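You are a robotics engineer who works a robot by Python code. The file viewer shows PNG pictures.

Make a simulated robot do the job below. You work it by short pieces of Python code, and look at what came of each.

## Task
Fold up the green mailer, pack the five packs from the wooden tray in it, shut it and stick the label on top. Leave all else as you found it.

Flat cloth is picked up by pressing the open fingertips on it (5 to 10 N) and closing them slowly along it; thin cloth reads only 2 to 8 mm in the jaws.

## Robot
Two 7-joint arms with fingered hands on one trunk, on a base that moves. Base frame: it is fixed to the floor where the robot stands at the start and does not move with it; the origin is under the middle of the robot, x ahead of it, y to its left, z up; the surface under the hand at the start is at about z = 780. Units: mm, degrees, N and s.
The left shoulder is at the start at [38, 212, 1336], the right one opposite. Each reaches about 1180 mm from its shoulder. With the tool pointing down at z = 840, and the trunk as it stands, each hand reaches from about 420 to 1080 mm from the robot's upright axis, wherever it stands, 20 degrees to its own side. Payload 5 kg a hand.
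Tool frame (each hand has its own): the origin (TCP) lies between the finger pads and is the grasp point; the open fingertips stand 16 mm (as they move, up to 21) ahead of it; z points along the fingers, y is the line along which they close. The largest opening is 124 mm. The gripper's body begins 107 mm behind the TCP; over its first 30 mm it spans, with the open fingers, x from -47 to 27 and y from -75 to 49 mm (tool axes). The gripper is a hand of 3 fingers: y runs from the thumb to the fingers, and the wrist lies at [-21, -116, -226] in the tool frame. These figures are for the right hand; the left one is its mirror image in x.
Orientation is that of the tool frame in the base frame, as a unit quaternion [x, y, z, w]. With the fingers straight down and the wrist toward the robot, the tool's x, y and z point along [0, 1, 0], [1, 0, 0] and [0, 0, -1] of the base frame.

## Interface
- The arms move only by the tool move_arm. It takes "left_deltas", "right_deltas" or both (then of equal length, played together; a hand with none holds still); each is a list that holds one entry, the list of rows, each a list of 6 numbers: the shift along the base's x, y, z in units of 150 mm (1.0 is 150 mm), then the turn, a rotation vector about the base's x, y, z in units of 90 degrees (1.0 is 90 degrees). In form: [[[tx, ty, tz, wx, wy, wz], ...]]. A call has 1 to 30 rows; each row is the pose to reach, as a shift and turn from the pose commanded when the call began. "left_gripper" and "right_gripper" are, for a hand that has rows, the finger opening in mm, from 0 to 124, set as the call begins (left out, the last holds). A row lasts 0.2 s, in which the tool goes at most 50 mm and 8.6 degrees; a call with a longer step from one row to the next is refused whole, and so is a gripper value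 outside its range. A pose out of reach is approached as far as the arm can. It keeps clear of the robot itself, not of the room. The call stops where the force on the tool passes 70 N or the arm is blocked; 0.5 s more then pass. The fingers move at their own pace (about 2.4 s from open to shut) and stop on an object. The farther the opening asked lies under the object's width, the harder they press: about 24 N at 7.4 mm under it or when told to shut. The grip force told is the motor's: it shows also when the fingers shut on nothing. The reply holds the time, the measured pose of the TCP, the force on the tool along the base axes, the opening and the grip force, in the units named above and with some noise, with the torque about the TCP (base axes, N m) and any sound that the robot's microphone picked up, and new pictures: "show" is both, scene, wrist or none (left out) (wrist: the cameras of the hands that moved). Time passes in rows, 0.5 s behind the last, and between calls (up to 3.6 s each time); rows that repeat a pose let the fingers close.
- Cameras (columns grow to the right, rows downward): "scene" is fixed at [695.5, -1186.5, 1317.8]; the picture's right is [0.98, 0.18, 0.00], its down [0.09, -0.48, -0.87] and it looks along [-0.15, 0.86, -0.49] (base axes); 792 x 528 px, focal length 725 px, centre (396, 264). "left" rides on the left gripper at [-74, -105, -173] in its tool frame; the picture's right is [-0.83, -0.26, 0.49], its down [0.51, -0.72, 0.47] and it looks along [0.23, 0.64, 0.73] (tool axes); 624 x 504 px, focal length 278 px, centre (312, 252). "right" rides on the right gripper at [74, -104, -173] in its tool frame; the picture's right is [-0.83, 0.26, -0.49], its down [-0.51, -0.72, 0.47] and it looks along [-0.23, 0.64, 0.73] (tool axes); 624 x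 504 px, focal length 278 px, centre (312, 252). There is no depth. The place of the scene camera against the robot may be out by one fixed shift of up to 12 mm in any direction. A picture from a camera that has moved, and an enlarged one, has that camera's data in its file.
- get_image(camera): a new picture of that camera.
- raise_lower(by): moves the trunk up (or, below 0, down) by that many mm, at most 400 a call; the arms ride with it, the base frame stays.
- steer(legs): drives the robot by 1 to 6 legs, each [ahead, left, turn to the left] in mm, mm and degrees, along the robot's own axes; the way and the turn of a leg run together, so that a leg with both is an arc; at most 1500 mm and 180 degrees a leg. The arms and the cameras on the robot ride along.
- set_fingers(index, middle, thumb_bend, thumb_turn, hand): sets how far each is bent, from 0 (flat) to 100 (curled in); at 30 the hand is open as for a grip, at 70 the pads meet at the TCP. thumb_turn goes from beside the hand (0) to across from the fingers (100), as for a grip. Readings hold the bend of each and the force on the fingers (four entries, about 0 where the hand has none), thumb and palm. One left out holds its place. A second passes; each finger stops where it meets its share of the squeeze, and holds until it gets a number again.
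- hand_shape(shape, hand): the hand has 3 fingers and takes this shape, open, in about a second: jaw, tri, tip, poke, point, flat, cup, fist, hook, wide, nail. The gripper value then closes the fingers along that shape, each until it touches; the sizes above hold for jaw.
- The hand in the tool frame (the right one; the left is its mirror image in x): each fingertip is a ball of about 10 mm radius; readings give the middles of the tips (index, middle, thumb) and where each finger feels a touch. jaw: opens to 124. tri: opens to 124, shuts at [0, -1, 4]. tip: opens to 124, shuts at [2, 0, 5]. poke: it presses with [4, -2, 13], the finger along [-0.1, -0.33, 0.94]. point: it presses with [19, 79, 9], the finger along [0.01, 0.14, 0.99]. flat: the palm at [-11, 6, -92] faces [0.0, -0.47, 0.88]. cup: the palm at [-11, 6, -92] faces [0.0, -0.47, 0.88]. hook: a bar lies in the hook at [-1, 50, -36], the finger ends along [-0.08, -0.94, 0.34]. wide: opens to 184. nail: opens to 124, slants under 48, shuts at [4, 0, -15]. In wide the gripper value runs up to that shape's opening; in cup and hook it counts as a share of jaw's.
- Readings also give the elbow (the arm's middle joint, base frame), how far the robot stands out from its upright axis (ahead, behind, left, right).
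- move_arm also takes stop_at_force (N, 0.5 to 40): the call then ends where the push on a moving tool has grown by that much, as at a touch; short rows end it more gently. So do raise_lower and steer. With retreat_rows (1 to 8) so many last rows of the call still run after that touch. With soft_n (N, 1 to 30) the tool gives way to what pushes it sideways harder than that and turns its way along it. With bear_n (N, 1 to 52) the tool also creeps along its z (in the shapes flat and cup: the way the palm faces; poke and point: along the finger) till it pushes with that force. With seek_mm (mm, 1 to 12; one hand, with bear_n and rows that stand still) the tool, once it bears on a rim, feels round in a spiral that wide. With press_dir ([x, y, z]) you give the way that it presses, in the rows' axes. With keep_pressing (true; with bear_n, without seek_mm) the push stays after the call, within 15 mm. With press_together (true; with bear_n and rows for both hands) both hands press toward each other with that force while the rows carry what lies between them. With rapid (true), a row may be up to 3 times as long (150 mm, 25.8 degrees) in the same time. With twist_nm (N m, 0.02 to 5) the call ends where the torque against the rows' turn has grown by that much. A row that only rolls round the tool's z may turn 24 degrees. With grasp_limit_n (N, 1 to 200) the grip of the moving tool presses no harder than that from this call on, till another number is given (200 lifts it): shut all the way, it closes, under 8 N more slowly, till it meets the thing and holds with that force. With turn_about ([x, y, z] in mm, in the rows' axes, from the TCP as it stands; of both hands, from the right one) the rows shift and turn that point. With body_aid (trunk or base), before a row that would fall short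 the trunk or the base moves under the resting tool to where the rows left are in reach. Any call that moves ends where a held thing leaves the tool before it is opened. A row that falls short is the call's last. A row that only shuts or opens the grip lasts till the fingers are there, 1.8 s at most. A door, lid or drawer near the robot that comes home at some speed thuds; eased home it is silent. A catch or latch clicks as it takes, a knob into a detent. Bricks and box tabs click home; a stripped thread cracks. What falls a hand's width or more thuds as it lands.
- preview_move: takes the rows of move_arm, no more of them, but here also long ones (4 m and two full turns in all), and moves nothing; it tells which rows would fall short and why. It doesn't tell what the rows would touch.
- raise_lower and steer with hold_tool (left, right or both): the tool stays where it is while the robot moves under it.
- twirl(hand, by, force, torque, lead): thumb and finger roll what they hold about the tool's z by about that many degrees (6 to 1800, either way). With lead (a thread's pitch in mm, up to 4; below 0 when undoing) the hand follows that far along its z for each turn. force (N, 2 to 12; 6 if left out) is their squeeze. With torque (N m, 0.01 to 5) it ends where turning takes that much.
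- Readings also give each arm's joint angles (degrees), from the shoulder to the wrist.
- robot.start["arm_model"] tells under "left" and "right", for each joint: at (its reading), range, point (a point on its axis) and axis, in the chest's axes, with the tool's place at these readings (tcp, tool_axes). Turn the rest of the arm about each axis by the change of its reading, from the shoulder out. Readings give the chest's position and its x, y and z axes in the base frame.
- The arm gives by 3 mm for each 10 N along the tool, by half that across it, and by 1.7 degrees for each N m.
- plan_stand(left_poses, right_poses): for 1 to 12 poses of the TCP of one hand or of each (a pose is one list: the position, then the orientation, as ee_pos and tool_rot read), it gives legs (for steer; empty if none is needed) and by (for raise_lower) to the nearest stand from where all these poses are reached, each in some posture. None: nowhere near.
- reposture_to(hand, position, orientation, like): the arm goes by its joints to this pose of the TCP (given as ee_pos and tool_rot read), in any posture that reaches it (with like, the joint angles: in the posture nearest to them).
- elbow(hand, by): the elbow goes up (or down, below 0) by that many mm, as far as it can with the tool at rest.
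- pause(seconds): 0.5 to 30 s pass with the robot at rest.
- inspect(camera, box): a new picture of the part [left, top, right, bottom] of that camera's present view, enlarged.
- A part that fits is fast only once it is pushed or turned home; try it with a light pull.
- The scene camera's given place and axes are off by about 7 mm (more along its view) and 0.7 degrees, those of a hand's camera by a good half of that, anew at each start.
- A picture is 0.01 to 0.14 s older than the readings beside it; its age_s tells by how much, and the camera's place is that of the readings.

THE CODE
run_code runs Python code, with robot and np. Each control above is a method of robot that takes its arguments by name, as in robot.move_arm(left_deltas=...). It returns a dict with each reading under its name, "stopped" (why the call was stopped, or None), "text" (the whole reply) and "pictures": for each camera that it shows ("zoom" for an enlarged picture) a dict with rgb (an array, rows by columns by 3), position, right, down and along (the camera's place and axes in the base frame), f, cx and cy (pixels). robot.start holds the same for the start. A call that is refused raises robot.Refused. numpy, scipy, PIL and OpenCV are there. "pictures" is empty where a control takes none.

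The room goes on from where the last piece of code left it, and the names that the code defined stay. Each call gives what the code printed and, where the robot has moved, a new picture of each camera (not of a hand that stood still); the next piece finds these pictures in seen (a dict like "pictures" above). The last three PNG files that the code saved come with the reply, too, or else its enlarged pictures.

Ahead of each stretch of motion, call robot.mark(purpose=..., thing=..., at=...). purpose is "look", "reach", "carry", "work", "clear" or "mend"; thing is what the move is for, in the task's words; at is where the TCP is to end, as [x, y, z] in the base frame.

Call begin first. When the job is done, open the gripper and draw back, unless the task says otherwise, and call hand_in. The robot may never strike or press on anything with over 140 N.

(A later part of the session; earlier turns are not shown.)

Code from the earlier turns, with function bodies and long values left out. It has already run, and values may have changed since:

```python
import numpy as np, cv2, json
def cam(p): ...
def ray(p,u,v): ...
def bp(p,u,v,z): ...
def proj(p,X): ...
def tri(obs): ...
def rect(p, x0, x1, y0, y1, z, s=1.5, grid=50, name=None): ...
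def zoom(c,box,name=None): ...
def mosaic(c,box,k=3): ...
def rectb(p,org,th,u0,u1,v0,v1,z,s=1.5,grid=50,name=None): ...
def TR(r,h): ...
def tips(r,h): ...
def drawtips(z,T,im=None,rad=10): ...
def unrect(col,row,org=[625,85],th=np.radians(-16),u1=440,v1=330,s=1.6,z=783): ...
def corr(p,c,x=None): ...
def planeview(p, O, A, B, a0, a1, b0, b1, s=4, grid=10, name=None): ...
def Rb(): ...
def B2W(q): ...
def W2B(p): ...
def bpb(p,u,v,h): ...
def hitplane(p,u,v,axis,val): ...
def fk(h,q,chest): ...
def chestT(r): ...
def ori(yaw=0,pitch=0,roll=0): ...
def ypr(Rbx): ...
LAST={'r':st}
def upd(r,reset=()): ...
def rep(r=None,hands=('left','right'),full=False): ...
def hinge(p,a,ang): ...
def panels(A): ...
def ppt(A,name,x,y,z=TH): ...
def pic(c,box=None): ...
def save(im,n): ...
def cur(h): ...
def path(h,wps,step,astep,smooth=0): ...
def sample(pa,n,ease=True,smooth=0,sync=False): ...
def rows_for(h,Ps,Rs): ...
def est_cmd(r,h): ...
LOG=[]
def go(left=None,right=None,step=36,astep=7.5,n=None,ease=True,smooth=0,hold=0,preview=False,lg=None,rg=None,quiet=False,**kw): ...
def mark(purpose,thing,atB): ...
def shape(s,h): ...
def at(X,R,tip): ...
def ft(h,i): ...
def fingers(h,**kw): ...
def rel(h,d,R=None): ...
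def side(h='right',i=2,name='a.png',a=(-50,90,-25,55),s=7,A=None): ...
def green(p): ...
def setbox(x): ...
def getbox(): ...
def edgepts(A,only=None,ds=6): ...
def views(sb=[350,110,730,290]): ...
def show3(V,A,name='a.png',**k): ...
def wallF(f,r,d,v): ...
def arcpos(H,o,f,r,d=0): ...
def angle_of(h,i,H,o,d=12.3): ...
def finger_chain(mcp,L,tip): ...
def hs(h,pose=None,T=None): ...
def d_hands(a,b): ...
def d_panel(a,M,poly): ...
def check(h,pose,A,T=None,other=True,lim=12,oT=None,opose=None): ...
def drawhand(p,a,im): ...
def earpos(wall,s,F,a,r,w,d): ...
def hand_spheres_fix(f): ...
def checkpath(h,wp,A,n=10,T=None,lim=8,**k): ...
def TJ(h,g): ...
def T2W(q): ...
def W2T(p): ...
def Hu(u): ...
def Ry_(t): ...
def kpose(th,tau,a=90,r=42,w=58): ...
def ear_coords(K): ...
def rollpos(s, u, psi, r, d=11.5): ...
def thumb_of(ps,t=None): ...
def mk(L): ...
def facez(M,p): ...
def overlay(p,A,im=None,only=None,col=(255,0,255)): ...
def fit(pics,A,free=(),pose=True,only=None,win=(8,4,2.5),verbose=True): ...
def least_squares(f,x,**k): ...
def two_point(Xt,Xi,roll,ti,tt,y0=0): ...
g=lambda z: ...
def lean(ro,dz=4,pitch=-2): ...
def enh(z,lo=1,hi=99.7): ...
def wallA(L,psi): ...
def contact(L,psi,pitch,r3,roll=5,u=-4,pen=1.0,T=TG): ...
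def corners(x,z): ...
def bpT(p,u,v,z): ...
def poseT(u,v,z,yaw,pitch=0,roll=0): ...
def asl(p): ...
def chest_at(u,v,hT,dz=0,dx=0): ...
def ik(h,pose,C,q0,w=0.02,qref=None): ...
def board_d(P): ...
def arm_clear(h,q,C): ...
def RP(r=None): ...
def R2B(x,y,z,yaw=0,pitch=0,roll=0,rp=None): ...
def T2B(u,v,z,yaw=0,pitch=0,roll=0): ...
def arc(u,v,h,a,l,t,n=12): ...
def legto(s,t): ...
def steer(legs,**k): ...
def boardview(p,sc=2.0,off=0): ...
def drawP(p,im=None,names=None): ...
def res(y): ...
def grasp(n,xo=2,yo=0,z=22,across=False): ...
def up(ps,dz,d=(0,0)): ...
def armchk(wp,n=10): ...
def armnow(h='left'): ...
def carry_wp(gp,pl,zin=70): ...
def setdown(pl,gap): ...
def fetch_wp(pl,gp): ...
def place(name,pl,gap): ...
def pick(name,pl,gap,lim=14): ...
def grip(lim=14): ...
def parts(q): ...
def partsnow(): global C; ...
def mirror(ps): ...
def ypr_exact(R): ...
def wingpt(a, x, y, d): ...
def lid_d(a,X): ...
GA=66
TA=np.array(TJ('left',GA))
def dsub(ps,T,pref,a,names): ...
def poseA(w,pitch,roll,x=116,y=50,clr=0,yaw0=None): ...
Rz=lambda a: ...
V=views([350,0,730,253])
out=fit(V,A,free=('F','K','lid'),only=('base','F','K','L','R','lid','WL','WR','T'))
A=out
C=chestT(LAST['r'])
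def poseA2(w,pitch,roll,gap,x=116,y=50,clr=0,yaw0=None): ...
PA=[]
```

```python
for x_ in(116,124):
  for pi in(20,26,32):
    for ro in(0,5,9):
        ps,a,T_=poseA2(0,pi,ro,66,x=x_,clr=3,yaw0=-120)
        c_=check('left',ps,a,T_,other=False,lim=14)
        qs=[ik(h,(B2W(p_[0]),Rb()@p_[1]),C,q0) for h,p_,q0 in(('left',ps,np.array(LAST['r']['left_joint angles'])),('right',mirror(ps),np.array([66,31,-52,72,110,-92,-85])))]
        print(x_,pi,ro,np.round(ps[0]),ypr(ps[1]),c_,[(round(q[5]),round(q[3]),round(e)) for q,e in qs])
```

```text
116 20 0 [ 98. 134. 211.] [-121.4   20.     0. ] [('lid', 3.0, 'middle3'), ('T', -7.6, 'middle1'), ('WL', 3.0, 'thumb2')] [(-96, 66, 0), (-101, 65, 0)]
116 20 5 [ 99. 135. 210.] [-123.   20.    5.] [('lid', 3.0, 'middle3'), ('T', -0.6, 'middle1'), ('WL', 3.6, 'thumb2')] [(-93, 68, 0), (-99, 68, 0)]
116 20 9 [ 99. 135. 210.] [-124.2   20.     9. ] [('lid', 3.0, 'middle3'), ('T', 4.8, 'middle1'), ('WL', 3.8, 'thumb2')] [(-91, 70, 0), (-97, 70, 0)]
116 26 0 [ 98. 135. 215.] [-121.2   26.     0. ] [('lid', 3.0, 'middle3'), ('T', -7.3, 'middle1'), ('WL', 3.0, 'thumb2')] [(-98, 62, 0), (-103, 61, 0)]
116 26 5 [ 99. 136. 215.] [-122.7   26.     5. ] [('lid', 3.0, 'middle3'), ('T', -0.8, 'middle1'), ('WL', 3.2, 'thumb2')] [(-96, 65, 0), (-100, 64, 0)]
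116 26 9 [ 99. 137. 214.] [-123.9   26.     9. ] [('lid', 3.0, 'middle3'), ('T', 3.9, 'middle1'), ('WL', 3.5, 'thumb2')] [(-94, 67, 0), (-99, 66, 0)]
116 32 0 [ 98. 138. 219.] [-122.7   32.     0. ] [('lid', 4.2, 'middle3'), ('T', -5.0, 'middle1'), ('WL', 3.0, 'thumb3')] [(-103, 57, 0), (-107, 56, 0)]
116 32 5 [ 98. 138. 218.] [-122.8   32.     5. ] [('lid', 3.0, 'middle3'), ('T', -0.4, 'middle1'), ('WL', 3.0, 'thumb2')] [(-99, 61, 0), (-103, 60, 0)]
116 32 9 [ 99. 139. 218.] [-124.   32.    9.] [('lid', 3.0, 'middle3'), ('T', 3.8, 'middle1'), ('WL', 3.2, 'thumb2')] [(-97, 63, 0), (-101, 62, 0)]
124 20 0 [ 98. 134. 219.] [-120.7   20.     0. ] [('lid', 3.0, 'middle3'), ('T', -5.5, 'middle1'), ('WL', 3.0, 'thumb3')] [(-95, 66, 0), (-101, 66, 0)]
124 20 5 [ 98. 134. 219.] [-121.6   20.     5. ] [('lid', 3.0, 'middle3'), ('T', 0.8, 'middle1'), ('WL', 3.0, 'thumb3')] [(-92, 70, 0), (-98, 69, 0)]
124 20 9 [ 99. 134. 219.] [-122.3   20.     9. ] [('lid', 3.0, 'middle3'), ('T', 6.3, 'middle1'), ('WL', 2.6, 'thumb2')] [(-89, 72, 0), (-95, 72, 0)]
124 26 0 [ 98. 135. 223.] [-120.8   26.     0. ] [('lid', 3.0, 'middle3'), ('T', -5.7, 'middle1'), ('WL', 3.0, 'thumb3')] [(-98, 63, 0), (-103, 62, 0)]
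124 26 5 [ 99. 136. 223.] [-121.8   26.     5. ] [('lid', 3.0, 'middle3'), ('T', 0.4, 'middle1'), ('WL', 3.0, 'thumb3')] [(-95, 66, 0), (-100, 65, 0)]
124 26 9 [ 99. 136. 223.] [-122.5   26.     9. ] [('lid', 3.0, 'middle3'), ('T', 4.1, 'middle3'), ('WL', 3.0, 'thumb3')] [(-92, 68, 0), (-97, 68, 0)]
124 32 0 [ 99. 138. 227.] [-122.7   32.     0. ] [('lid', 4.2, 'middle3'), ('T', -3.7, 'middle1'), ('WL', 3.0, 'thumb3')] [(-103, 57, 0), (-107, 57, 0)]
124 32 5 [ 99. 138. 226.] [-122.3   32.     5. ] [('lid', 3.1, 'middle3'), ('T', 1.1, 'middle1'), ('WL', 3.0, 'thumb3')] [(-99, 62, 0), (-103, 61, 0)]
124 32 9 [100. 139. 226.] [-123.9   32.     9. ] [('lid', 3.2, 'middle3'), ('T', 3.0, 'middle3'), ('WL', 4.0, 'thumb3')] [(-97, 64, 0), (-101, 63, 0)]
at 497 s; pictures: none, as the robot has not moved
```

```python
PA=[]
for w,pi,ro,gp_,y0,clr,x_ in[(0,18,10,66,-122,4,120),(0,18,10,66,-118,0,120),(12,18,9,66,-111,0,120),(25,18,8,66,-104,0,119),(50,17,6,66,-86,0,118),(58,16,6,56,-82,0,117),(68,15,5,46,-77,0,116),(82,15,5,46,-77,0,116),(98,14,5,46,-73,0,116),(116,13,5,46,-74,0,116)]:
    ps,a,T_=poseA2(w,pi,ro,gp_,x=x_,clr=clr,yaw0=y0);PA.append((w,ps,a,T_))
    print(w,np.round(ps[0],1),ypr(ps[1]),check('left',ps,a,T_,other=False,lim=10))
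st_=PA[0][1]
preL=(st_[0]+[0,38,38],st_[1])
wpL=[(np.array([0,110,215.]),ori(-100,8,4)),(np.array([62,178,256.]),ori(-120,16,9)),preL]
wpR=[(np.array([-70,-290,215.]),ori(65,8,-4)),mirror((np.array([62,190,256.]),ori(-118,16,9))),mirror(preL)]
print('L');checkpath('left',wpL+[st_],A,n=30,T=TJ('left',80),lim=15,other=False)
print('R');checkpath('right',wpR+[mirror(st_)],A,n=40,T=TJ('right',66),lim=15,other=False)
go(left=wpL+[st_],right=wpR+[mirror(st_)],preview=True,smooth=1)
```

```text
0 [ 99.5 135.1 212.8] [-125.3   18.    10. ] [('lid', 4.0, 'middle3'), ('T', 8.0, 'middle1'), ('WL', 4.2, 'thumb2')]
0 [ 99.3 133.  213.2] [-119.8   18.    10. ] [('lid', -0.0, 'middle3'), ('T', 5.6, 'middle1'), ('WL', 0.2, 'thumb2')]
12 [ 93.  132.8 214.3] [-111.5   18.     9. ] [('lid', -0.0, 'middle3'), ('T', 5.9, 'middle3'), ('WL', 0.3, 'thumb2')]
25 [ 86.2 130.4 214.5] [-102.5   18.     8. ] [('lid', -0.0, 'middle3'), ('T', 4.4, 'middle2'), ('WL', 0.1, 'thumb2')]
50 [ 74.6 120.  215. ] [-86.8  17.    6. ] [('lid', 0.0, 'middle3'), ('T', 1.2, 'middle2'), ('WL', 0.0, 'thumb2')]
58 [ 71.1 119.4 212.5] [-81.8  16.    6. ] [('lid', 0.0, 'middle2'), ('T', 0.8, 'middle2'), ('WL', -0.0, 'thumb2')]
68 [ 66.9 116.8 210.2] [-76.3  15.    5. ] [('lid', 0.0, 'middle2'), ('T', 0.9, 'middle2'), ('WL', 0.0, 'thumb3')]
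82 [ 63.6 106.4 210.8] [-71.4  15.    5. ] [('lid', 0.0, 'middle2'), ('T', 0.8, 'middle2'), ('WL', -0.0, 'thumb3')]
98 [ 61.7  92.8 210.5] [-68.8  14.    5. ] [('lid', 0.0, 'middle2'), ('T', 0.7, 'middle2'), ('WL', -0.0, 'thumb3')]
116 [ 62.3  76.4 209.9] [-70.  13.   5.] [('lid', 0.0, 'middle2'), ('T', 0.9, 'middle2'), ('WL', 0.0, 'thumb3')]
L
25 [ 99. 166. 243.] [('lid', 13.9, 'middle3'), ('T', 11.6, 'middle3')]
26 [ 99. 158. 236.] [('lid', 10.6, 'middle3'), ('T', 10.2, 'middle3'), ('WL', 14.0, 'thumb3')]
27 [ 99. 150. 228.] [('lid', 9.5, 'middle3'), ('T', 9.9, 'middle3'), ('WL', 11.3, 'thumb3')]
28 [ 99. 143. 220.] [('lid', 8.8, 'middle3'), ('T', 12.0, 'middle3'), ('WL', 9.5, 'thumb3')]
29 [ 99. 135. 213.] [('lid', 8.0, 'middle3'), ('T', 8.5, 'middle1'), ('WL', 7.4, 'thumb2')]
R
36 [  99. -173.  250.] [('T', 14.9, 'middle3')]
37 [  99. -160.  238.] [('lid', 6.9, 'middle3'), ('T', 7.1, 'middle3'), ('WR', 9.8, 'middle3')]
38 [  99. -148.  225.] [('lid', 5.2, 'middle3'), ('T', 7.3, 'middle3'), ('WR', 6.8, 'thumb3')]
39 [  99. -135.  213.] [('lid', 4.0, 'middle3'), ('T', 8.0, 'middle1'), ('WR', 4.2, 'thumb2')]
21 rows: every row is in reach
left fingertips at the last pose, as now bent (base frame): [[720.0, 269.0, 1008.0], [738.0, 251.0, 1012.0], [820.0, 344.0, 970.0]]
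right fingertips at the last pose, as now bent (base frame): [[703.0, 57.0, 990.0], [721.0, 25.0, 1048.0], [645.0, 56.0, 1033.0]]
at 497 s; pictures: scene
```

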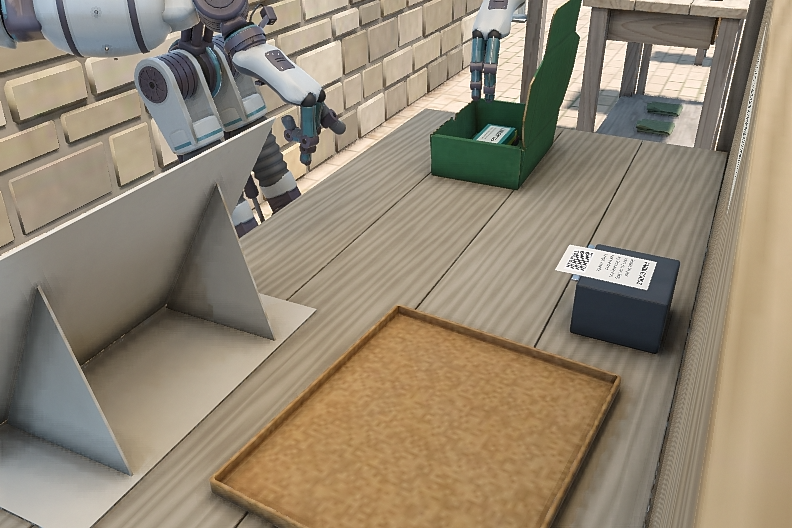

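```python
mark('reach','lid wings of the green mailer',st_[0])
shape('jaw','right')
r=go(left=wpL,right=wpR,smooth=1,lg=66,rg=66,grasp_limit_n=24)
V=views([350,0,730,253]);show3(V,A)
```

```text
t 503.3 stopped: None []
left B [100.5 171.6 250.8] ypr [-125.5   18.1   10.2] F [ 0.1  0.9 -0.4] gap 65.5 ff [0.0, 0.0, 0.0, 0.0, 0.0, 0.0] bend [49.0, 49.0, 49.0, 100.0]
   tips [[69.4, 142.1, 258.0], [90.9, 129.0, 261.8], [124.4, 204.2, 233.5]] elb [-219.  505.  420.] q [83.2, 40.6, -66.1, 72.0, 127.1, -90.0, -98.5]
right B [ 101.7 -172.1  251.2] ypr [125.3  18.   -9.7] F [ 0.1  0.6 -1.3] gap 24.8 ff [0.0, 0.1, 0.0, 0.1, 0.1, 0.0] bend [49.0, 49.0, 0.0, 0.0]
   tips [[72.3, -141.5, 258.4], [90.5, -130.1, 262.0], [28.9, -179.3, 299.6]] elb [-193. -484.  586.] q [-67.0, 140.5, 60.3, 71.0, 162.1, -76.9, -118.8]
TEXT: ["left joints allow a turn about the tool's z of: [90.0, -250.0]", "right joints allow a turn about the tool's z of: [110.0, -30.0]"]
at 505 s; pictures: scene, right, left, a.png, b.png
```

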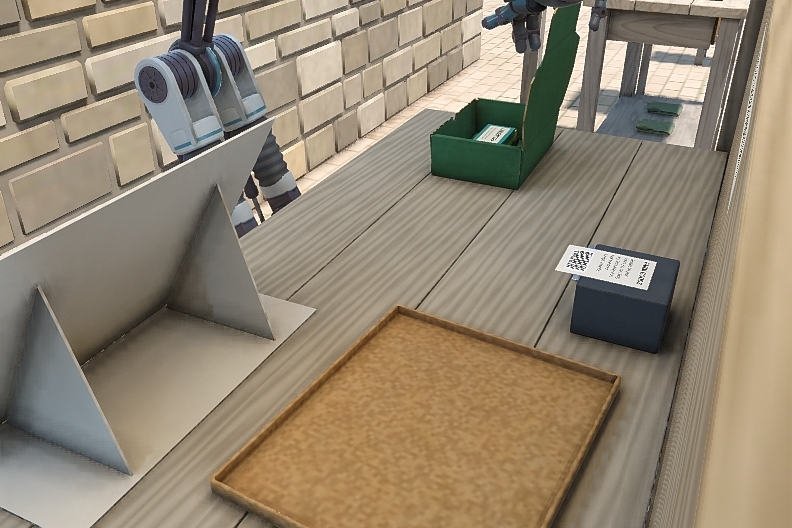

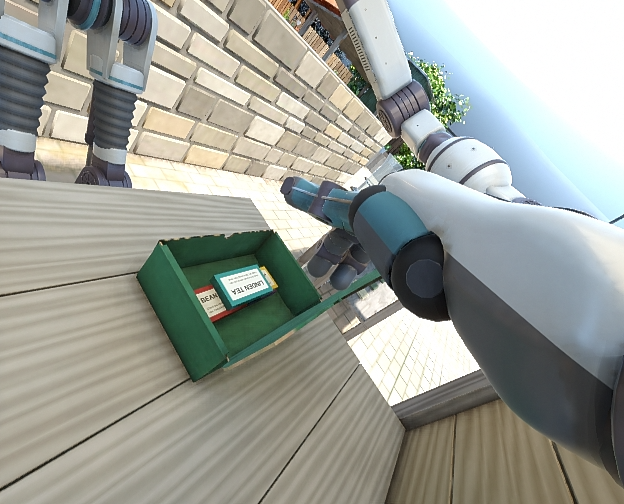

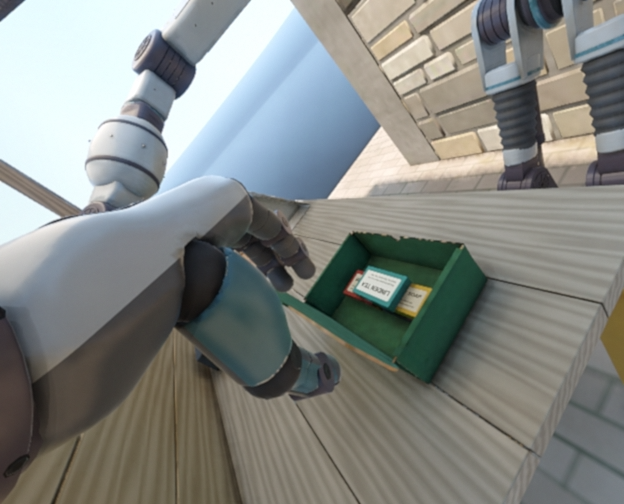

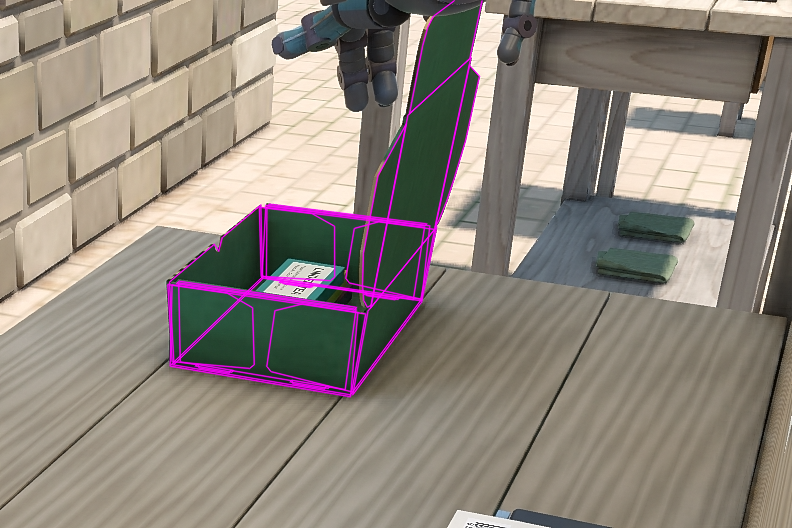

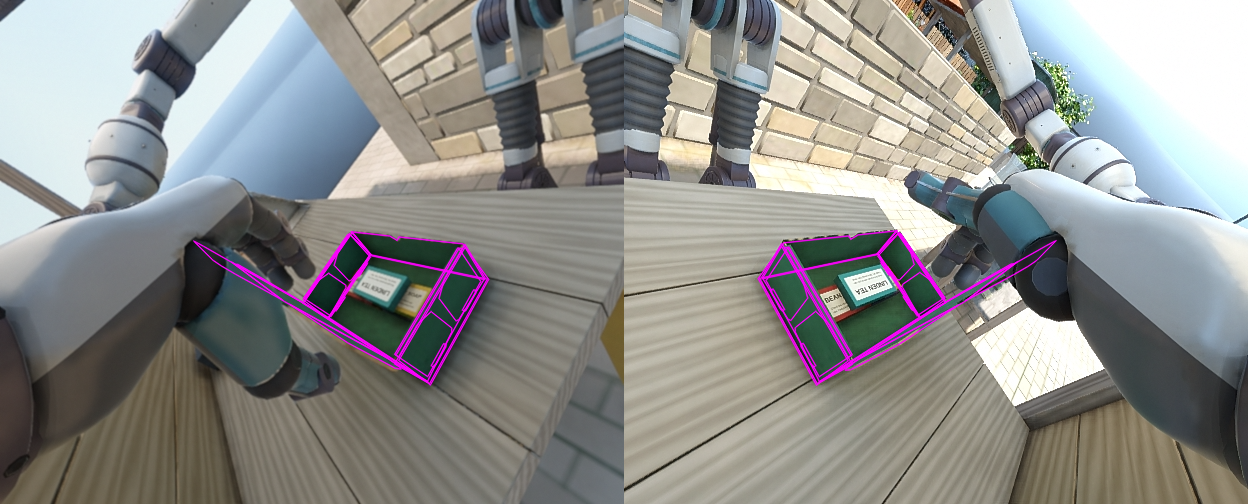

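```python
print(LAST['r']['text'])
prev=None
for L_ in LOG:
    b=(L_['right_shape'],tuple(L_['right_bend']))
    if b!=prev: print(L_['time_s'],b,L_['right_finger_gap'],L_['right_finger forces'],L_['right_fingertips'][2])
    prev=b
```

```text
[3.0, -35.4, -15.1]
68.4 ('fingers', (93.0, 93.0, 46.0, 100.0)) 27.2 [0.0, 0.1, 0.0, 0.1, 3.7, 0.0] [3.6, -34.6, -15.1]
72.9 ('fingers', (93.0, 93.0, 41.0, 100.0)) 28.9 [0.1, 0.1, 0.1, 0.0, 41.2, 0.0] [3.3, -37.7, -15.6]
74.9 ('fingers', (93.0, 93.0, 47.0, 100.0)) 26.5 [0.1, 0.0, 0.1, 0.0, 0.1, 0.1] [3.0, -32.5, -16.2]
82.3 ('fingers', (93.0, 93.0, 46.0, 100.0)) 26.9 [0.1, 0.0, 0.0, 0.1, 8.3, 0.0] [3.1, -34.2, -16.5]
85.2 ('fingers', (93.0, 93.0, 45.0, 100.0)) 28.2 [0.0, 0.0, 0.0, 0.1, 7.8, 0.1] [3.1, -35.4, -15.5]
89.4 ('fingers', (93.0, 93.0, 47.0, 100.0)) 26.9 [0.0, 0.1, 0.0, 0.0, 0.7, 0.1] [2.6, -33.4, -16.1]
99.8 ('fingers', (67.0, 65.0, 47.0, 100.0)) 42.3 [0.1, 0.0, 0.0, 0.0, 0.1, 0.0] [2.6, -33.4, -16.1]
103.6 ('fingers', (62.0, 55.0, 47.0, 100.0)) 44.1 [24.7, 16.9, 0.1, 0.1, 0.0, 0.0] [2.6, -33.4, -16.1]
105.7 ('fingers', (54.0, 56.0, 47.0, 100.0)) 55.5 [0.0, 0.0, 0.0, 0.0, 0.0, 0.1] [2.6, -33.4, -16.1]
119.3 ('fingers', (87.0, 93.0, 47.0, 100.0)) 9.1 [0.0, 0.1, 0.0, 0.0, 0.0, 0.0] [2.6, -33.4, -16.1]
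120.5 ('fingers', (93.0, 93.0, 47.0, 100.0)) 25.3 [0.1, 0.1, 0.0, 0.0, 0.1, 0.0] [2.6, -33.4, -16.1]
122.9 ('fingers', (93.0, 93.0, 46.0, 100.0)) 26.9 [0.1, 0.1, 0.1, 0.1, 4.9, 0.1] [2.6, -33.4, -16.1]
131.2 ('fingers', (93.0, 93.0, 47.0, 100.0)) 27.1 [0.1, 0.0, 0.1, 0.0, 1.0, 0.0] [3.4, -32.8, -15.6]
138.4 ('jaw', (55.0, 54.0, 51.0, 100.0)) 52.4 [0.0, 0.0, 0.0, 0.0, 0.1, 0.0] [-0.2, -39.2, 4.3]
141.9 ('jaw', (71.0, 72.0, 71.0, 100.0)) 0.0 [0.0, 0.0, 0.0, 0.1, 0.0, 0.0] [-0.6, -4.5, 1.9]
201.8 ('jaw', (31.0, 30.0, 33.0, 97.0)) 118.2 [0.0, 0.0, 0.1, 0.1, 0.1, 0.1] [-0.3, -71.9, 2.4]
205.4 ('jaw', (29.0, 30.0, 33.0, 97.0)) 117.3 [1.9, 0.0, 0.1, 0.1, 0.0, 0.0] [-0.3, -71.9, 2.4]
212.8 ('jaw', (35.0, 30.0, 33.0, 97.0)) 116.6 [3.4, 0.1, 0.0, 0.0, 0.3, 0.0] [0.3, -73.4, 2.2]
215.5 ('jaw', (35.0, 30.0, 34.0, 100.0)) 115.3 [3.3, 0.0, 0.1, 0.0, 2.1, 0.1] [0.3, -73.4, 2.2]
224.5 ('jaw', (35.0, 30.0, 33.0, 97.0)) 115.7 [2.7, 0.0, 0.0, 0.0, 1.2, 0.0] [-0.1, -73.3, 1.7]
234.7 ('jaw', (31.0, 30.0, 16.0, 97.0)) 117.7 [0.1, 0.8, 0.1, 0.1, 0.0, 0.0] [0.0, -72.7, 1.9]
241.0 ('fingers', (31.0, 30.0, 47.0, 98.0)) 75.1 [0.0, 1.9, 0.0, 0.1, 0.0, 0.1] [6.5, -18.8, 4.1]
245.1 ('fingers', (39.0, 41.0, 65.0, 99.0)) 62.3 [0.1, 2.5, 0.0, 0.0, 0.3, 0.0] [6.5, -18.8, 4.1]
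245.7 ('fingers', (43.0, 41.0, 53.0, 99.0)) 54.3 [0.8, 1.6, 0.0, 0.1, 3.3, 0.0] [7.1, -17.9, 3.3]
249.6 ('fingers', (52.0, 53.0, 62.0, 100.0)) 37.6 [2.8, 0.1, 0.0, 0.1, 5.7, 0.0] [4.0, -16.9, 1.9]
251.9 ('jaw', (67.0, 67.0, 65.0, 100.0)) 16.6 [10.2, 2.5, 0.1, 0.0, 15.4, 0.0] [0.6, -15.1, 2.5]
253.2 ('jaw', (64.0, 64.0, 62.0, 100.0)) 24.8 [1.1, 0.5, 0.1, 0.0, 0.5, 0.0] [0.8, -17.3, 1.9]
255.1 ('jaw', (70.0, 69.0, 66.0, 100.0)) 12.4 [10.2, 3.8, 0.1, 0.0, 17.8, 0.1] [1.4, -12.2, 1.7]
256.4 ('jaw', (70.0, 70.0, 67.0, 100.0)) 12.3 [11.7, 4.8, 0.1, 0.0, 19.7, 0.0] [1.4, -12.2, 1.7]
258.1 ('jaw', (70.0, 70.0, 66.0, 100.0)) 13.5 [14.0, 5.0, 0.2, 0.0, 20.7, 0.0] [1.4, -12.2, 1.7]
292.4 ('jaw', (70.0, 70.0, 67.0, 100.0)) 12.6 [14.6, 4.0, 0.0, 0.0, 17.5, 0.1] [1.4, -12.2, 1.7]
295.0 ('jaw', (70.0, 69.0, 67.0, 100.0)) 12.6 [11.7, 7.8, 0.0, 0.0, 18.0, 0.0] [0.5, -12.2, 1.8]
305.7 ('jaw', (70.0, 70.0, 67.0, 100.0)) 12.5 [1.7, 9.5, 0.0, 0.1, 6.1, 0.0] [2.3, -13.8, 2.7]
307.2 ('jaw', (70.0, 68.0, 67.0, 100.0)) 9.8 [13.0, 6.1, 0.0, 0.0, 18.4, 0.1] [2.7, -11.5, 1.6]
314.0 ('jaw', (70.0, 69.0, 67.0, 100.0)) 9.9 [11.7, 9.1, 0.0, 0.0, 19.9, 0.1] [1.0, -11.5, 1.9]
318.8 ('jaw', (70.0, 68.0, 67.0, 100.0)) 12.2 [6.8, 0.6, 0.0, 0.0, 3.0, 0.0] [1.6, -14.6, 2.6]
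321.6 ('jaw', (65.0, 65.0, 65.0, 100.0)) 17.9 [2.8, 0.1, 0.0, 0.0, 0.1, 0.0] [0.4, -16.9, 3.3]
323.0 ('jaw', (61.0, 61.0, 59.0, 100.0)) 31.7 [0.0, 0.0, 0.0, 0.0, 0.0, 0.0] [0.2, -24.5, 3.1]
326.6 ('poke', (61.0, 93.0, 0.0, 10.0)) 0.1 [0.1, 0.0, 0.0, 0.0, 0.1, 0.0] [51.0, 45.3, -37.4]
327.7 ('poke', (62.0, 93.0, 0.0, 9.0)) 0.1 [0.0, 0.0, 0.1, 0.1, 0.0, 0.0] [51.0, 45.3, -37.4]
328.6 ('poke', (62.0, 93.0, 0.0, 10.0)) 0.1 [0.1, 0.0, 0.1, 0.0, 0.1, 0.0] [51.8, 44.2, -36.4]
330.9 ('poke', (63.0, 93.0, 0.0, 10.0)) 0.1 [11.2, 0.0, 0.1, 0.0, 0.0, 0.0] [51.8, 44.2, -36.4]
332.7 ('poke', (68.0, 93.0, 0.0, 9.0)) 0.1 [0.1, 0.0, 0.1, 0.0, 0.0, 0.0] [53.2, 44.4, -36.7]
334.0 ('poke', (65.0, 93.0, 0.0, 10.0)) 0.1 [0.0, 0.1, 0.0, 0.0, 0.1, 0.1] [52.0, 44.4, -36.0]
336.5 ('poke', (70.0, 93.0, 0.0, 9.0)) 0.1 [7.6, 0.0, 0.1, 0.1, 0.1, 0.0] [52.6, 44.6, -36.5]
338.2 ('poke', (70.0, 93.0, 0.0, 11.0)) 0.1 [0.0, 0.0, 0.0, 0.0, 0.0, 0.1] [51.5, 44.0, -36.0]
339.9 ('poke', (70.0, 93.0, 0.0, 9.0)) 0.1 [14.5, 0.0, 0.1, 0.1, 0.0, 0.0] [51.9, 45.6, -37.3]
341.2 ('poke', (72.0, 93.0, 0.0, 9.0)) 0.1 [16.9, 0.1, 0.0, 0.0, 0.1, 0.1] [51.9, 45.6, -37.3]
343.1 ('poke', (72.0, 93.0, 0.0, 8.0)) 0.1 [16.8, 0.1, 0.1, 0.0, 0.0, 0.1] [51.9, 45.6, -37.3]
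345.9 ('poke', (72.0, 93.0, 0.0, 10.0)) 0.1 [14.8, 0.0, 0.0, 0.1, 0.0, 0.1] [51.8, 43.4, -36.2]
350.1 ('poke', (72.0, 93.0, 0.0, 9.0)) 0.1 [17.6, 0.0, 0.0, 0.1, 0.1, 0.0] [52.5, 44.7, -36.4]
352.4 ('poke', (72.0, 93.0, 0.0, 10.0)) 0.1 [16.3, 0.0, 0.0, 0.0, 0.0, 0.0] [52.5, 44.7, -36.4]
353.7 ('poke', (72.0, 93.0, 0.0, 8.0)) 0.1 [17.6, 0.0, 0.1, 0.0, 0.1, 0.0] [54.2, 43.9, -36.9]
355.2 ('poke', (73.0, 93.0, 0.0, 8.0)) 0.1 [14.3, 0.0, 0.1, 0.0, 0.0, 0.0] [53.2, 43.7, -37.0]
358.0 ('poke', (73.0, 93.0, 0.0, 9.0)) 0.1 [14.5, 0.0, 0.0, 0.0, 0.0, 0.0] [53.2, 43.7, -37.0]
367.2 ('poke', (73.0, 93.0, 0.0, 8.0)) 0.1 [17.0, 0.0, 0.1, 0.0, 0.0, 0.1] [53.2, 43.7, -37.0]
368.4 ('poke', (73.0, 93.0, 0.0, 9.0)) 0.1 [17.0, 0.0, 0.1, 0.1, 0.0, 0.0] [53.2, 43.7, -37.0]
378.9 ('poke', (64.0, 93.0, 0.0, 9.0)) 0.1 [0.0, 0.0, 0.0, 0.0, 0.0, 0.1] [52.2, 45.2, -37.1]
394.8 ('poke', (63.0, 93.0, 0.0, 11.0)) 0.1 [0.1, 0.0, 0.0, 0.0, 0.1, 0.0] [49.8, 44.9, -36.2]
396.1 ('poke', (63.0, 93.0, 0.0, 10.0)) 0.1 [0.1, 0.0, 0.0, 0.0, 0.2, 0.0] [51.0, 45.8, -35.9]
397.0 ('poke', (63.0, 93.0, 0.0, 11.0)) 0.1 [0.0, 0.0, 0.1, 0.1, 0.1, 0.0] [50.0, 45.2, -36.5]
398.7 ('poke', (63.0, 93.0, 0.0, 10.0)) 0.1 [0.0, 0.1, 0.1, 0.0, 0.0, 0.0] [51.3, 45.3, -36.5]
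406.5 ('poke', (63.0, 93.0, 0.0, 9.0)) 0.1 [0.0, 0.1, 0.1, 0.0, 0.0, 0.0] [51.3, 45.3, -36.5]
414.5 ('poke', (63.0, 93.0, 0.0, 11.0)) 0.1 [0.0, 0.1, 0.0, 0.1, 0.0, 0.0] [49.7, 44.9, -35.9]
416.0 ('poke', (63.0, 93.0, 0.0, 9.0)) 0.1 [0.1, 0.1, 0.1, 0.0, 0.1, 0.0] [51.5, 44.6, -37.4]
421.5 ('poke', (63.0, 93.0, 0.0, 10.0)) 0.1 [0.0, 0.1, 0.0, 0.1, 0.0, 0.0] [51.1, 45.3, -35.3]
422.5 ('poke', (63.0, 93.0, 0.0, 11.0)) 0.1 [0.1, 0.0, 0.0, 0.1, 0.0, 0.0] [49.8, 44.8, -36.1]
424.2 ('poke', (63.0, 93.0, 0.0, 10.0)) 0.1 [0.0, 0.1, 0.1, 0.1, 0.0, 0.0] [51.3, 45.2, -36.9]
430.4 ('poke', (63.0, 93.0, 0.0, 9.0)) 0.1 [0.2, 0.0, 0.0, 0.0, 0.1, 0.0] [51.3, 45.2, -36.9]
432.8 ('poke', (63.0, 93.0, 0.0, 10.0)) 0.1 [0.0, 0.1, 0.0, 0.1, 0.0, 0.1] [51.1, 44.6, -36.7]
435.4 ('poke', (63.0, 93.0, 0.0, 11.0)) 0.1 [0.0, 0.0, 0.0, 0.0, 0.0, 0.0] [49.7, 45.5, -35.9]
436.4 ('poke', (63.0, 93.0, 0.0, 10.0)) 0.1 [0.1, 0.1, 0.1, 0.1, 0.0, 0.0] [51.3, 45.2, -36.2]
444.9 ('poke', (63.0, 93.0, 0.0, 9.0)) 0.1 [0.1, 0.0, 0.1, 0.0, 0.1, 0.0] [50.9, 44.8, -37.3]
449.6 ('poke', (63.0, 93.0, 0.0, 10.0)) 0.1 [0.0, 0.1, 0.1, 0.0, 0.0, 0.0] [51.1, 45.3, -35.8]
458.2 ('poke', (63.0, 93.0, 0.0, 9.0)) 0.1 [0.0, 0.0, 0.0, 0.1, 0.0, 0.1] [50.7, 44.4, -36.6]
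459.3 ('poke', (63.0, 93.0, 0.0, 10.0)) 0.1 [0.0, 0.0, 0.0, 0.1, 0.1, 0.0] [51.3, 44.5, -35.4]
465.7 ('poke', (63.0, 93.0, 0.0, 9.0)) 0.1 [0.0, 0.1, 0.0, 0.0, 0.0, 0.0] [50.6, 45.4, -36.9]
470.4 ('poke', (63.0, 93.0, 0.0, 11.0)) 0.1 [0.0, 0.0, 0.0, 0.0, 0.1, 0.0] [51.8, 45.0, -36.0]
471.4 ('poke', (63.0, 93.0, 0.0, 9.0)) 0.1 [0.1, 0.0, 0.0, 0.1, 0.0, 0.1] [50.8, 44.9, -36.9]
472.9 ('poke', (63.0, 93.0, 0.0, 10.0)) 0.1 [0.1, 0.0, 0.0, 0.0, 0.0, 0.0] [50.8, 44.9, -36.9]
481.4 ('poke', (63.0, 93.0, 0.0, 11.0)) 0.1 [0.0, 0.0, 0.0, 0.0, 0.0, 0.0] [50.7, 45.1, -36.6]
482.8 ('poke', (63.0, 93.0, 0.0, 10.0)) 0.1 [0.1, 0.0, 0.0, 0.0, 0.0, 0.1] [50.4, 44.6, -36.9]
503.3 ('jaw', (49.0, 49.0, 0.0, 0.0)) 24.8 [0.0, 0.1, 0.0, 0.1, 0.1, 0.0] [56.8, 49.4, -45.0]
at 505 s; pictures: none, as the robot has not moved
```

```python
print(LAST['r']['text'])
seen_=set()
for L_ in LOG:
    for h in('left','right'):
        k_=(h,L_[h+'_shape'])
        if k_ not in seen_: seen_.add(k_);print(L_['time_s'],k_,L_[h+'_bend'],L_[h+'_fingertips'])
z_=pic('right',[250,130,500,332]);save(z_['rgb'],'a.png')
z_=pic('scene',[460,0,620,107]);save(z_['rgb'],'b.png')
```

```text
time_s: 503.3
left_ee_pos: [783.9, 340.7, 1031.3]
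left_tool_rot: [0.9, -0.398, 0.014, 0.179]
left_force: [0.3, 0.9, -0.4]
left_wrist_torque: [0.02, 0.04, -0.01]
left_finger_gap: 65.5
left_finger_force: 0.0
left_shape: jaw
left_bend: [49.0, 49.0, 49.0, 100.0]
left_finger forces: [0.0, 0.0, 0.0, 0.0, 0.0, 0.0]
left_fingertips: [[-9.2, 42.2, 4.7], [16.3, 41.7, 5.0], [-0.2, -43.8, 3.9]]
left_joint angles: [83.2, 40.6, -66.1, 72.0, 127.1, -90.0, -98.5]
left_elbow: [553.3, 740.6, 1200.1]
right_ee_pos: [702.8, 6.7, 1031.7]
right_tool_rot: [-0.17, 0.969, 0.169, 0.053]
right_force: [0.2, 0.6, -1.3]
right_wrist_torque: [0.01, -0.01, -0.04]
right_finger_gap: 24.8
right_finger_force: 0.0
right_shape: jaw
right_bend: [49.0, 49.0, 0.0, 0.0]
right_finger forces: [0.0, 0.1, 0.0, 0.1, 0.1, 0.0]
right_fingertips: [[7.2, 42.1, 5.0], [-14.6, 42.1, 4.9], [56.8, 49.4, -45.0]]
right_joint angles: [-67.0, 140.5, 60.3, 71.0, 162.1, -76.9, -118.8]
right_elbow: [342.5, -225.8, 1366.5]
left joints allow a turn about the tool's z of: [90.0, -250.0]
right joints allow a turn about the tool's z of: [110.0, -30.0]
trunk travel left (down, up): [-521.0, 43.0]
robot x, y, heading: [44.4, 350.1, -14.2]
stands out: [865.0, 260.0, 589.0, 584.0]
chest position: [65.6, 347.1, 1341.5]
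chest axes: [[0.9328, -0.2318, -0.2758], [0.2412, 0.9705, 0.0002], [0.2676, -0.0667, 0.9612]]
7.1 ('left', 'jaw') [54.0, 56.0, 51.0, 100.0] [[-7.9, 34.2, 5.3], [15.8, 32.3, 4.8], [-0.3, -38.9, 3.3]]
7.1 ('right', 'nail') [68.0, 93.0, 50.0, 100.0] [[4.1, 30.3, -14.2], [-12.8, -4.0, -57.9], [2.8, -30.4, -16.2]]
17.6 ('right', 'fingers') [93.0, 93.0, 47.0, 100.0] [[7.1, -17.4, -54.6], [-13.8, -3.8, -55.8], [3.3, -32.9, -15.7]]
138.4 ('right', 'jaw') [55.0, 54.0, 51.0, 100.0] [[8.2, 32.0, 5.1], [-15.1, 34.8, 4.5], [-0.2, -39.2, 4.3]]
165.7 ('left', 'nail') [67.0, 93.0, 47.0, 100.0] [[-2.4, 30.9, -15.2], [13.0, -3.6, -56.4], [-3.0, -31.7, -16.3]]
169.2 ('left', 'fingers') [93.0, 93.0, 46.0, 100.0] [[-6.6, -16.9, -54.4], [13.2, -5.0, -57.5], [-2.6, -33.2, -16.3]]
265.2 ('left', 'poke') [71.0, 93.0, 100.0, 100.0] [[-4.6, 1.6, 4.2], [12.9, -3.0, -56.4], [-7.7, -4.2, -50.0]]
326.6 ('right', 'poke') [61.0, 93.0, 0.0, 10.0] [[2.4, 13.6, 6.7], [-12.7, -3.9, -56.9], [51.0, 45.3, -37.4]]
at 508 s; pictures: a.png, b.png
```

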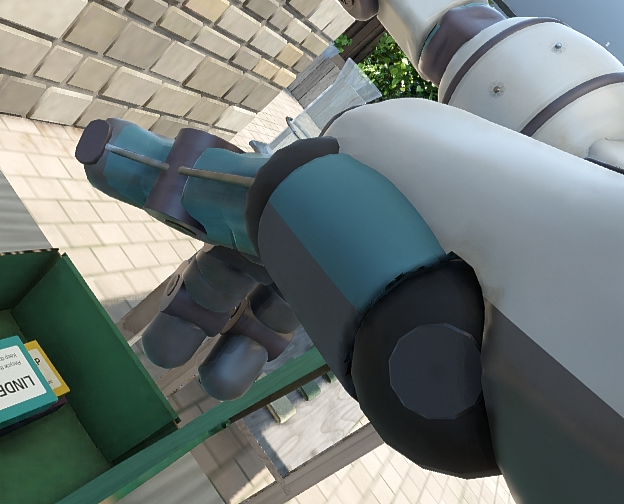

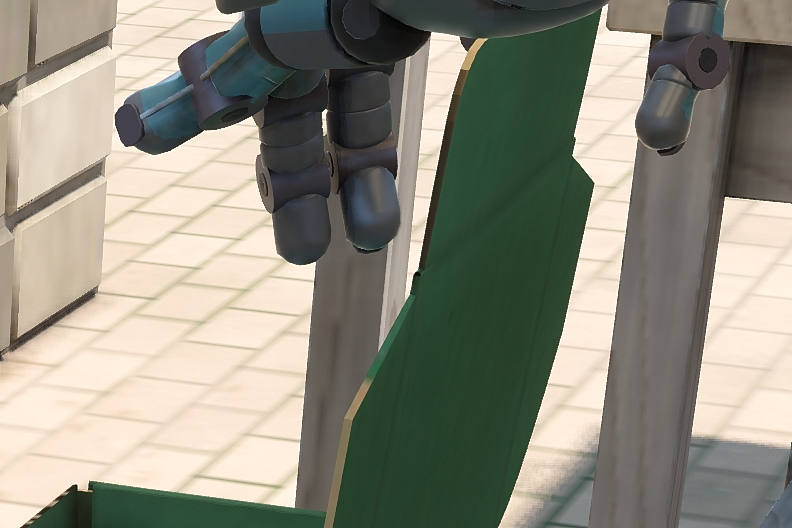

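```python
mark('mend','right thumb for the lid wing',cur('right')[0])
r=upd(robot.set_fingers(thumb_bend=49,thumb_turn=100,hand='right'));rep(r,['right']);print([l for l in r['text'].split('\n') if not l.startswith(('left_','chest'))])
```

```text
t 510.7 stopped: None []
right B [ 102.1 -171.4  252.5] ypr [125.2  17.8  -9.6] F [ 0.5 -0.6  0.5] gap 71.5 ff [0.0, 0.0, 0.0, 0.1, 0.0, 0.0] bend [49.0, 49.0, 85.0, 25.0]
   tips [[72.8, -140.7, 259.5], [91.0, -129.3, 263.1], [34.6, -219.1, 265.4]] elb [-193. -485.  590.] q [-66.9, 140.5, 60.4, 71.2, 162.1, -76.8, -118.6]
['time_s: 510.7', 'right_ee_pos: [703.4, 7.3, 1033.0]', 'right_tool_rot: [-0.17, 0.97, 0.167, 0.053]', 'right_force: [0.3, -0.7, 0.5]', 'right_mean force: [0.1, 0.13, 0.0]', 'right_wrist_torque: [-0.01, -0.02, 0.0]', 'right_finger_gap: 71.5', 'right_finger_force: 0.1', 'right_shape: fingers', 'right_bend: [49.0, 49.0, 85.0, 25.0]', 'right_finger forces: [0.0, 0.0, 0.0, 0.1, 0.0, 0.0]', 'right_fingertips: [[7.2, 42.1, 5.0], [-14.6, 42.1, 4.9], [79.4, 3.9, -26.0]]', 'right_joint angles: [-66.9, 140.5, 60.4, 71.2, 162.1, -76.8, -118.6]', 'right_elbow: [341.7, -227.0, 1370.0]', 'trunk travel left (down, up): [-521.0, 43.0]', 'robot x, y, heading: [44.4, 350.1, -14.2]', 'stands out: [866.0, 260.0, 589.0, 584.0]']
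at 511 s; pictures: scene, right
```

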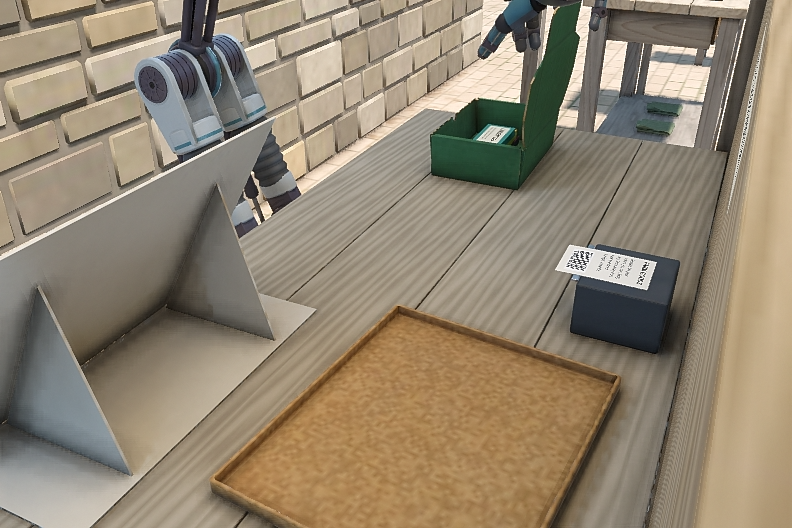

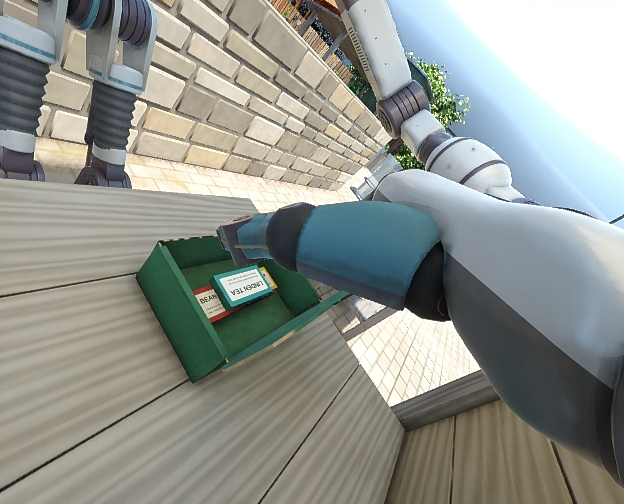

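```python
r=robot.get_image(camera='right');print(r['text']);print(r.keys())
z_=pic('scene',[460,0,620,107]);save(z_['rgb'],'b.png')
```

```text
taken
dict_keys(['stopped', 'text', 'taken', 'pictures'])
at 511 s; pictures: b.png
```

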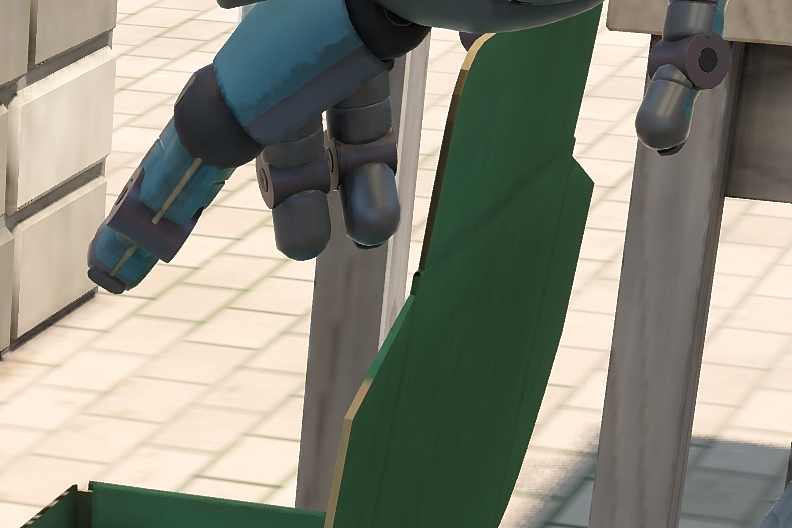

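```python
r=upd(robot.set_fingers(thumb_bend=40,thumb_turn=100,hand='right'));rep(r,['right']);print(r['right_fingertips'],r['right_finger_force'])
z_=pic('scene',[460,0,620,107]);save(z_['rgb'],'b.png')
```

```text
t 512.0 stopped: None []
right B [ 102.1 -171.6  252.2] ypr [125.4  17.9  -9.7] F [ 0.3 -0.2 -0.1] gap 97.4 ff [0.1, 0.0, 0.0, 0.1, 0.0, 0.1] bend [49.0, 49.0, 34.0, 26.0]
   tips [[72.7, -141.1, 259.3], [90.8, -129.6, 262.9], [38.8, -248.6, 254.9]] elb [-193. -485.  590.] q [-67.0, 140.5, 60.4, 71.1, 162.1, -76.8, -118.6]
[[7.2, 42.1, 5.0], [-14.6, 42.1, 4.9], [93.0, -24.0, -26.7]] 0.1
at 512 s; pictures: scene, right, b.png
```

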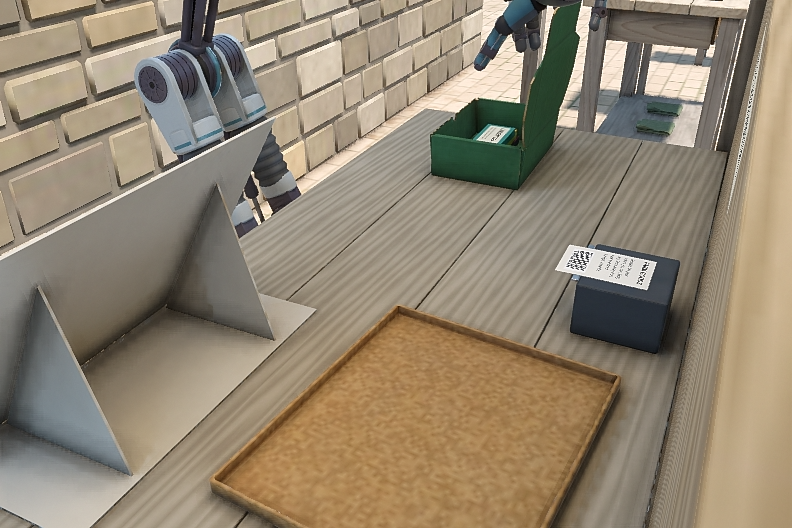

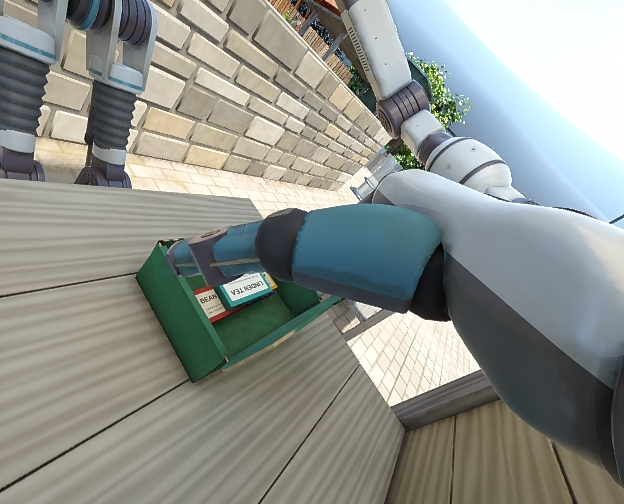

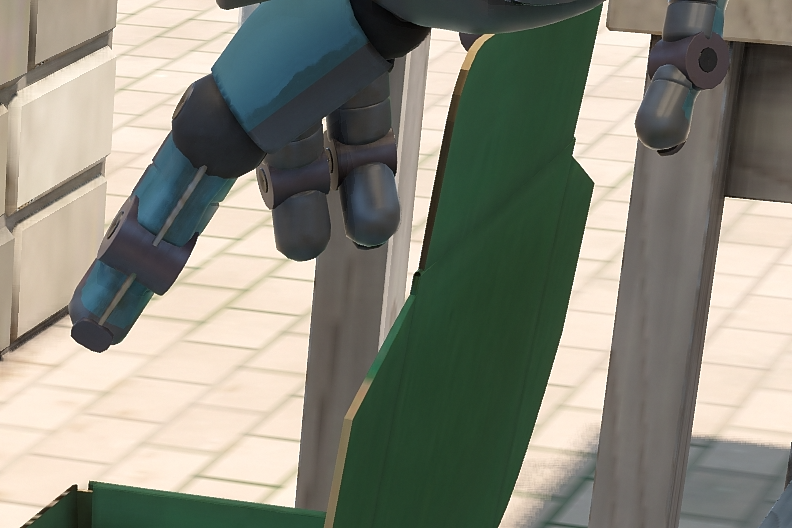

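```python
prev=None
for L_ in LOG:
    if L_['left_shape']=='poke':
        b=tuple(L_['left_bend'])
        if b!=prev: print(L_['time_s'],b,L_['left_finger forces'][0],end=' | ')
        prev=b
print()
r=shape('jaw','right');rep(r,['right']);print(r['right_fingertips'],r['right_finger_force']);print([l for l in r['text'].split('\n') if not l.startswith(('left_','chest','right_'))])
z_=pic('scene',[460,0,620,107]);save(z_['rgb'],'b.png')
```

```text
265.2 (71.0, 93.0, 100.0, 100.0) 0.0 | 267.3 (70.0, 93.0, 100.0, 100.0) 24.4 | 269.2 (72.0, 93.0, 100.0, 100.0) 0.0 | 270.7 (71.0, 93.0, 100.0, 100.0) 7.6 | 
t 512.9 stopped: None []
right B [ 102.1 -171.5  252.2] ypr [125.4  17.9  -9.7] F [-0.1 -0.6  0.9] gap 117.2 ff [0.0, 0.1, 0.0, 0.0, 0.0, 0.0] bend [31.0, 30.0, 34.0, 96.0]
   tips [[55.8, -120.8, 268.7], [74.6, -106.0, 271.8], [138.8, -227.2, 227.0]] elb [-193. -485.  590.] q [-67.0, 140.5, 60.4, 71.1, 162.1, -76.9, -118.7]
[[9.2, 69.9, 3.8], [-14.8, 72.0, 5.3], [2.9, -71.1, 3.0]] 0.1
['time_s: 512.9', 'trunk travel left (down, up): [-521.0, 43.0]', 'robot x, y, heading: [44.4, 350.1, -14.2]', 'stands out: [866.0, 260.0, 589.0, 584.0]']
at 513 s; pictures: scene, right, b.png
```

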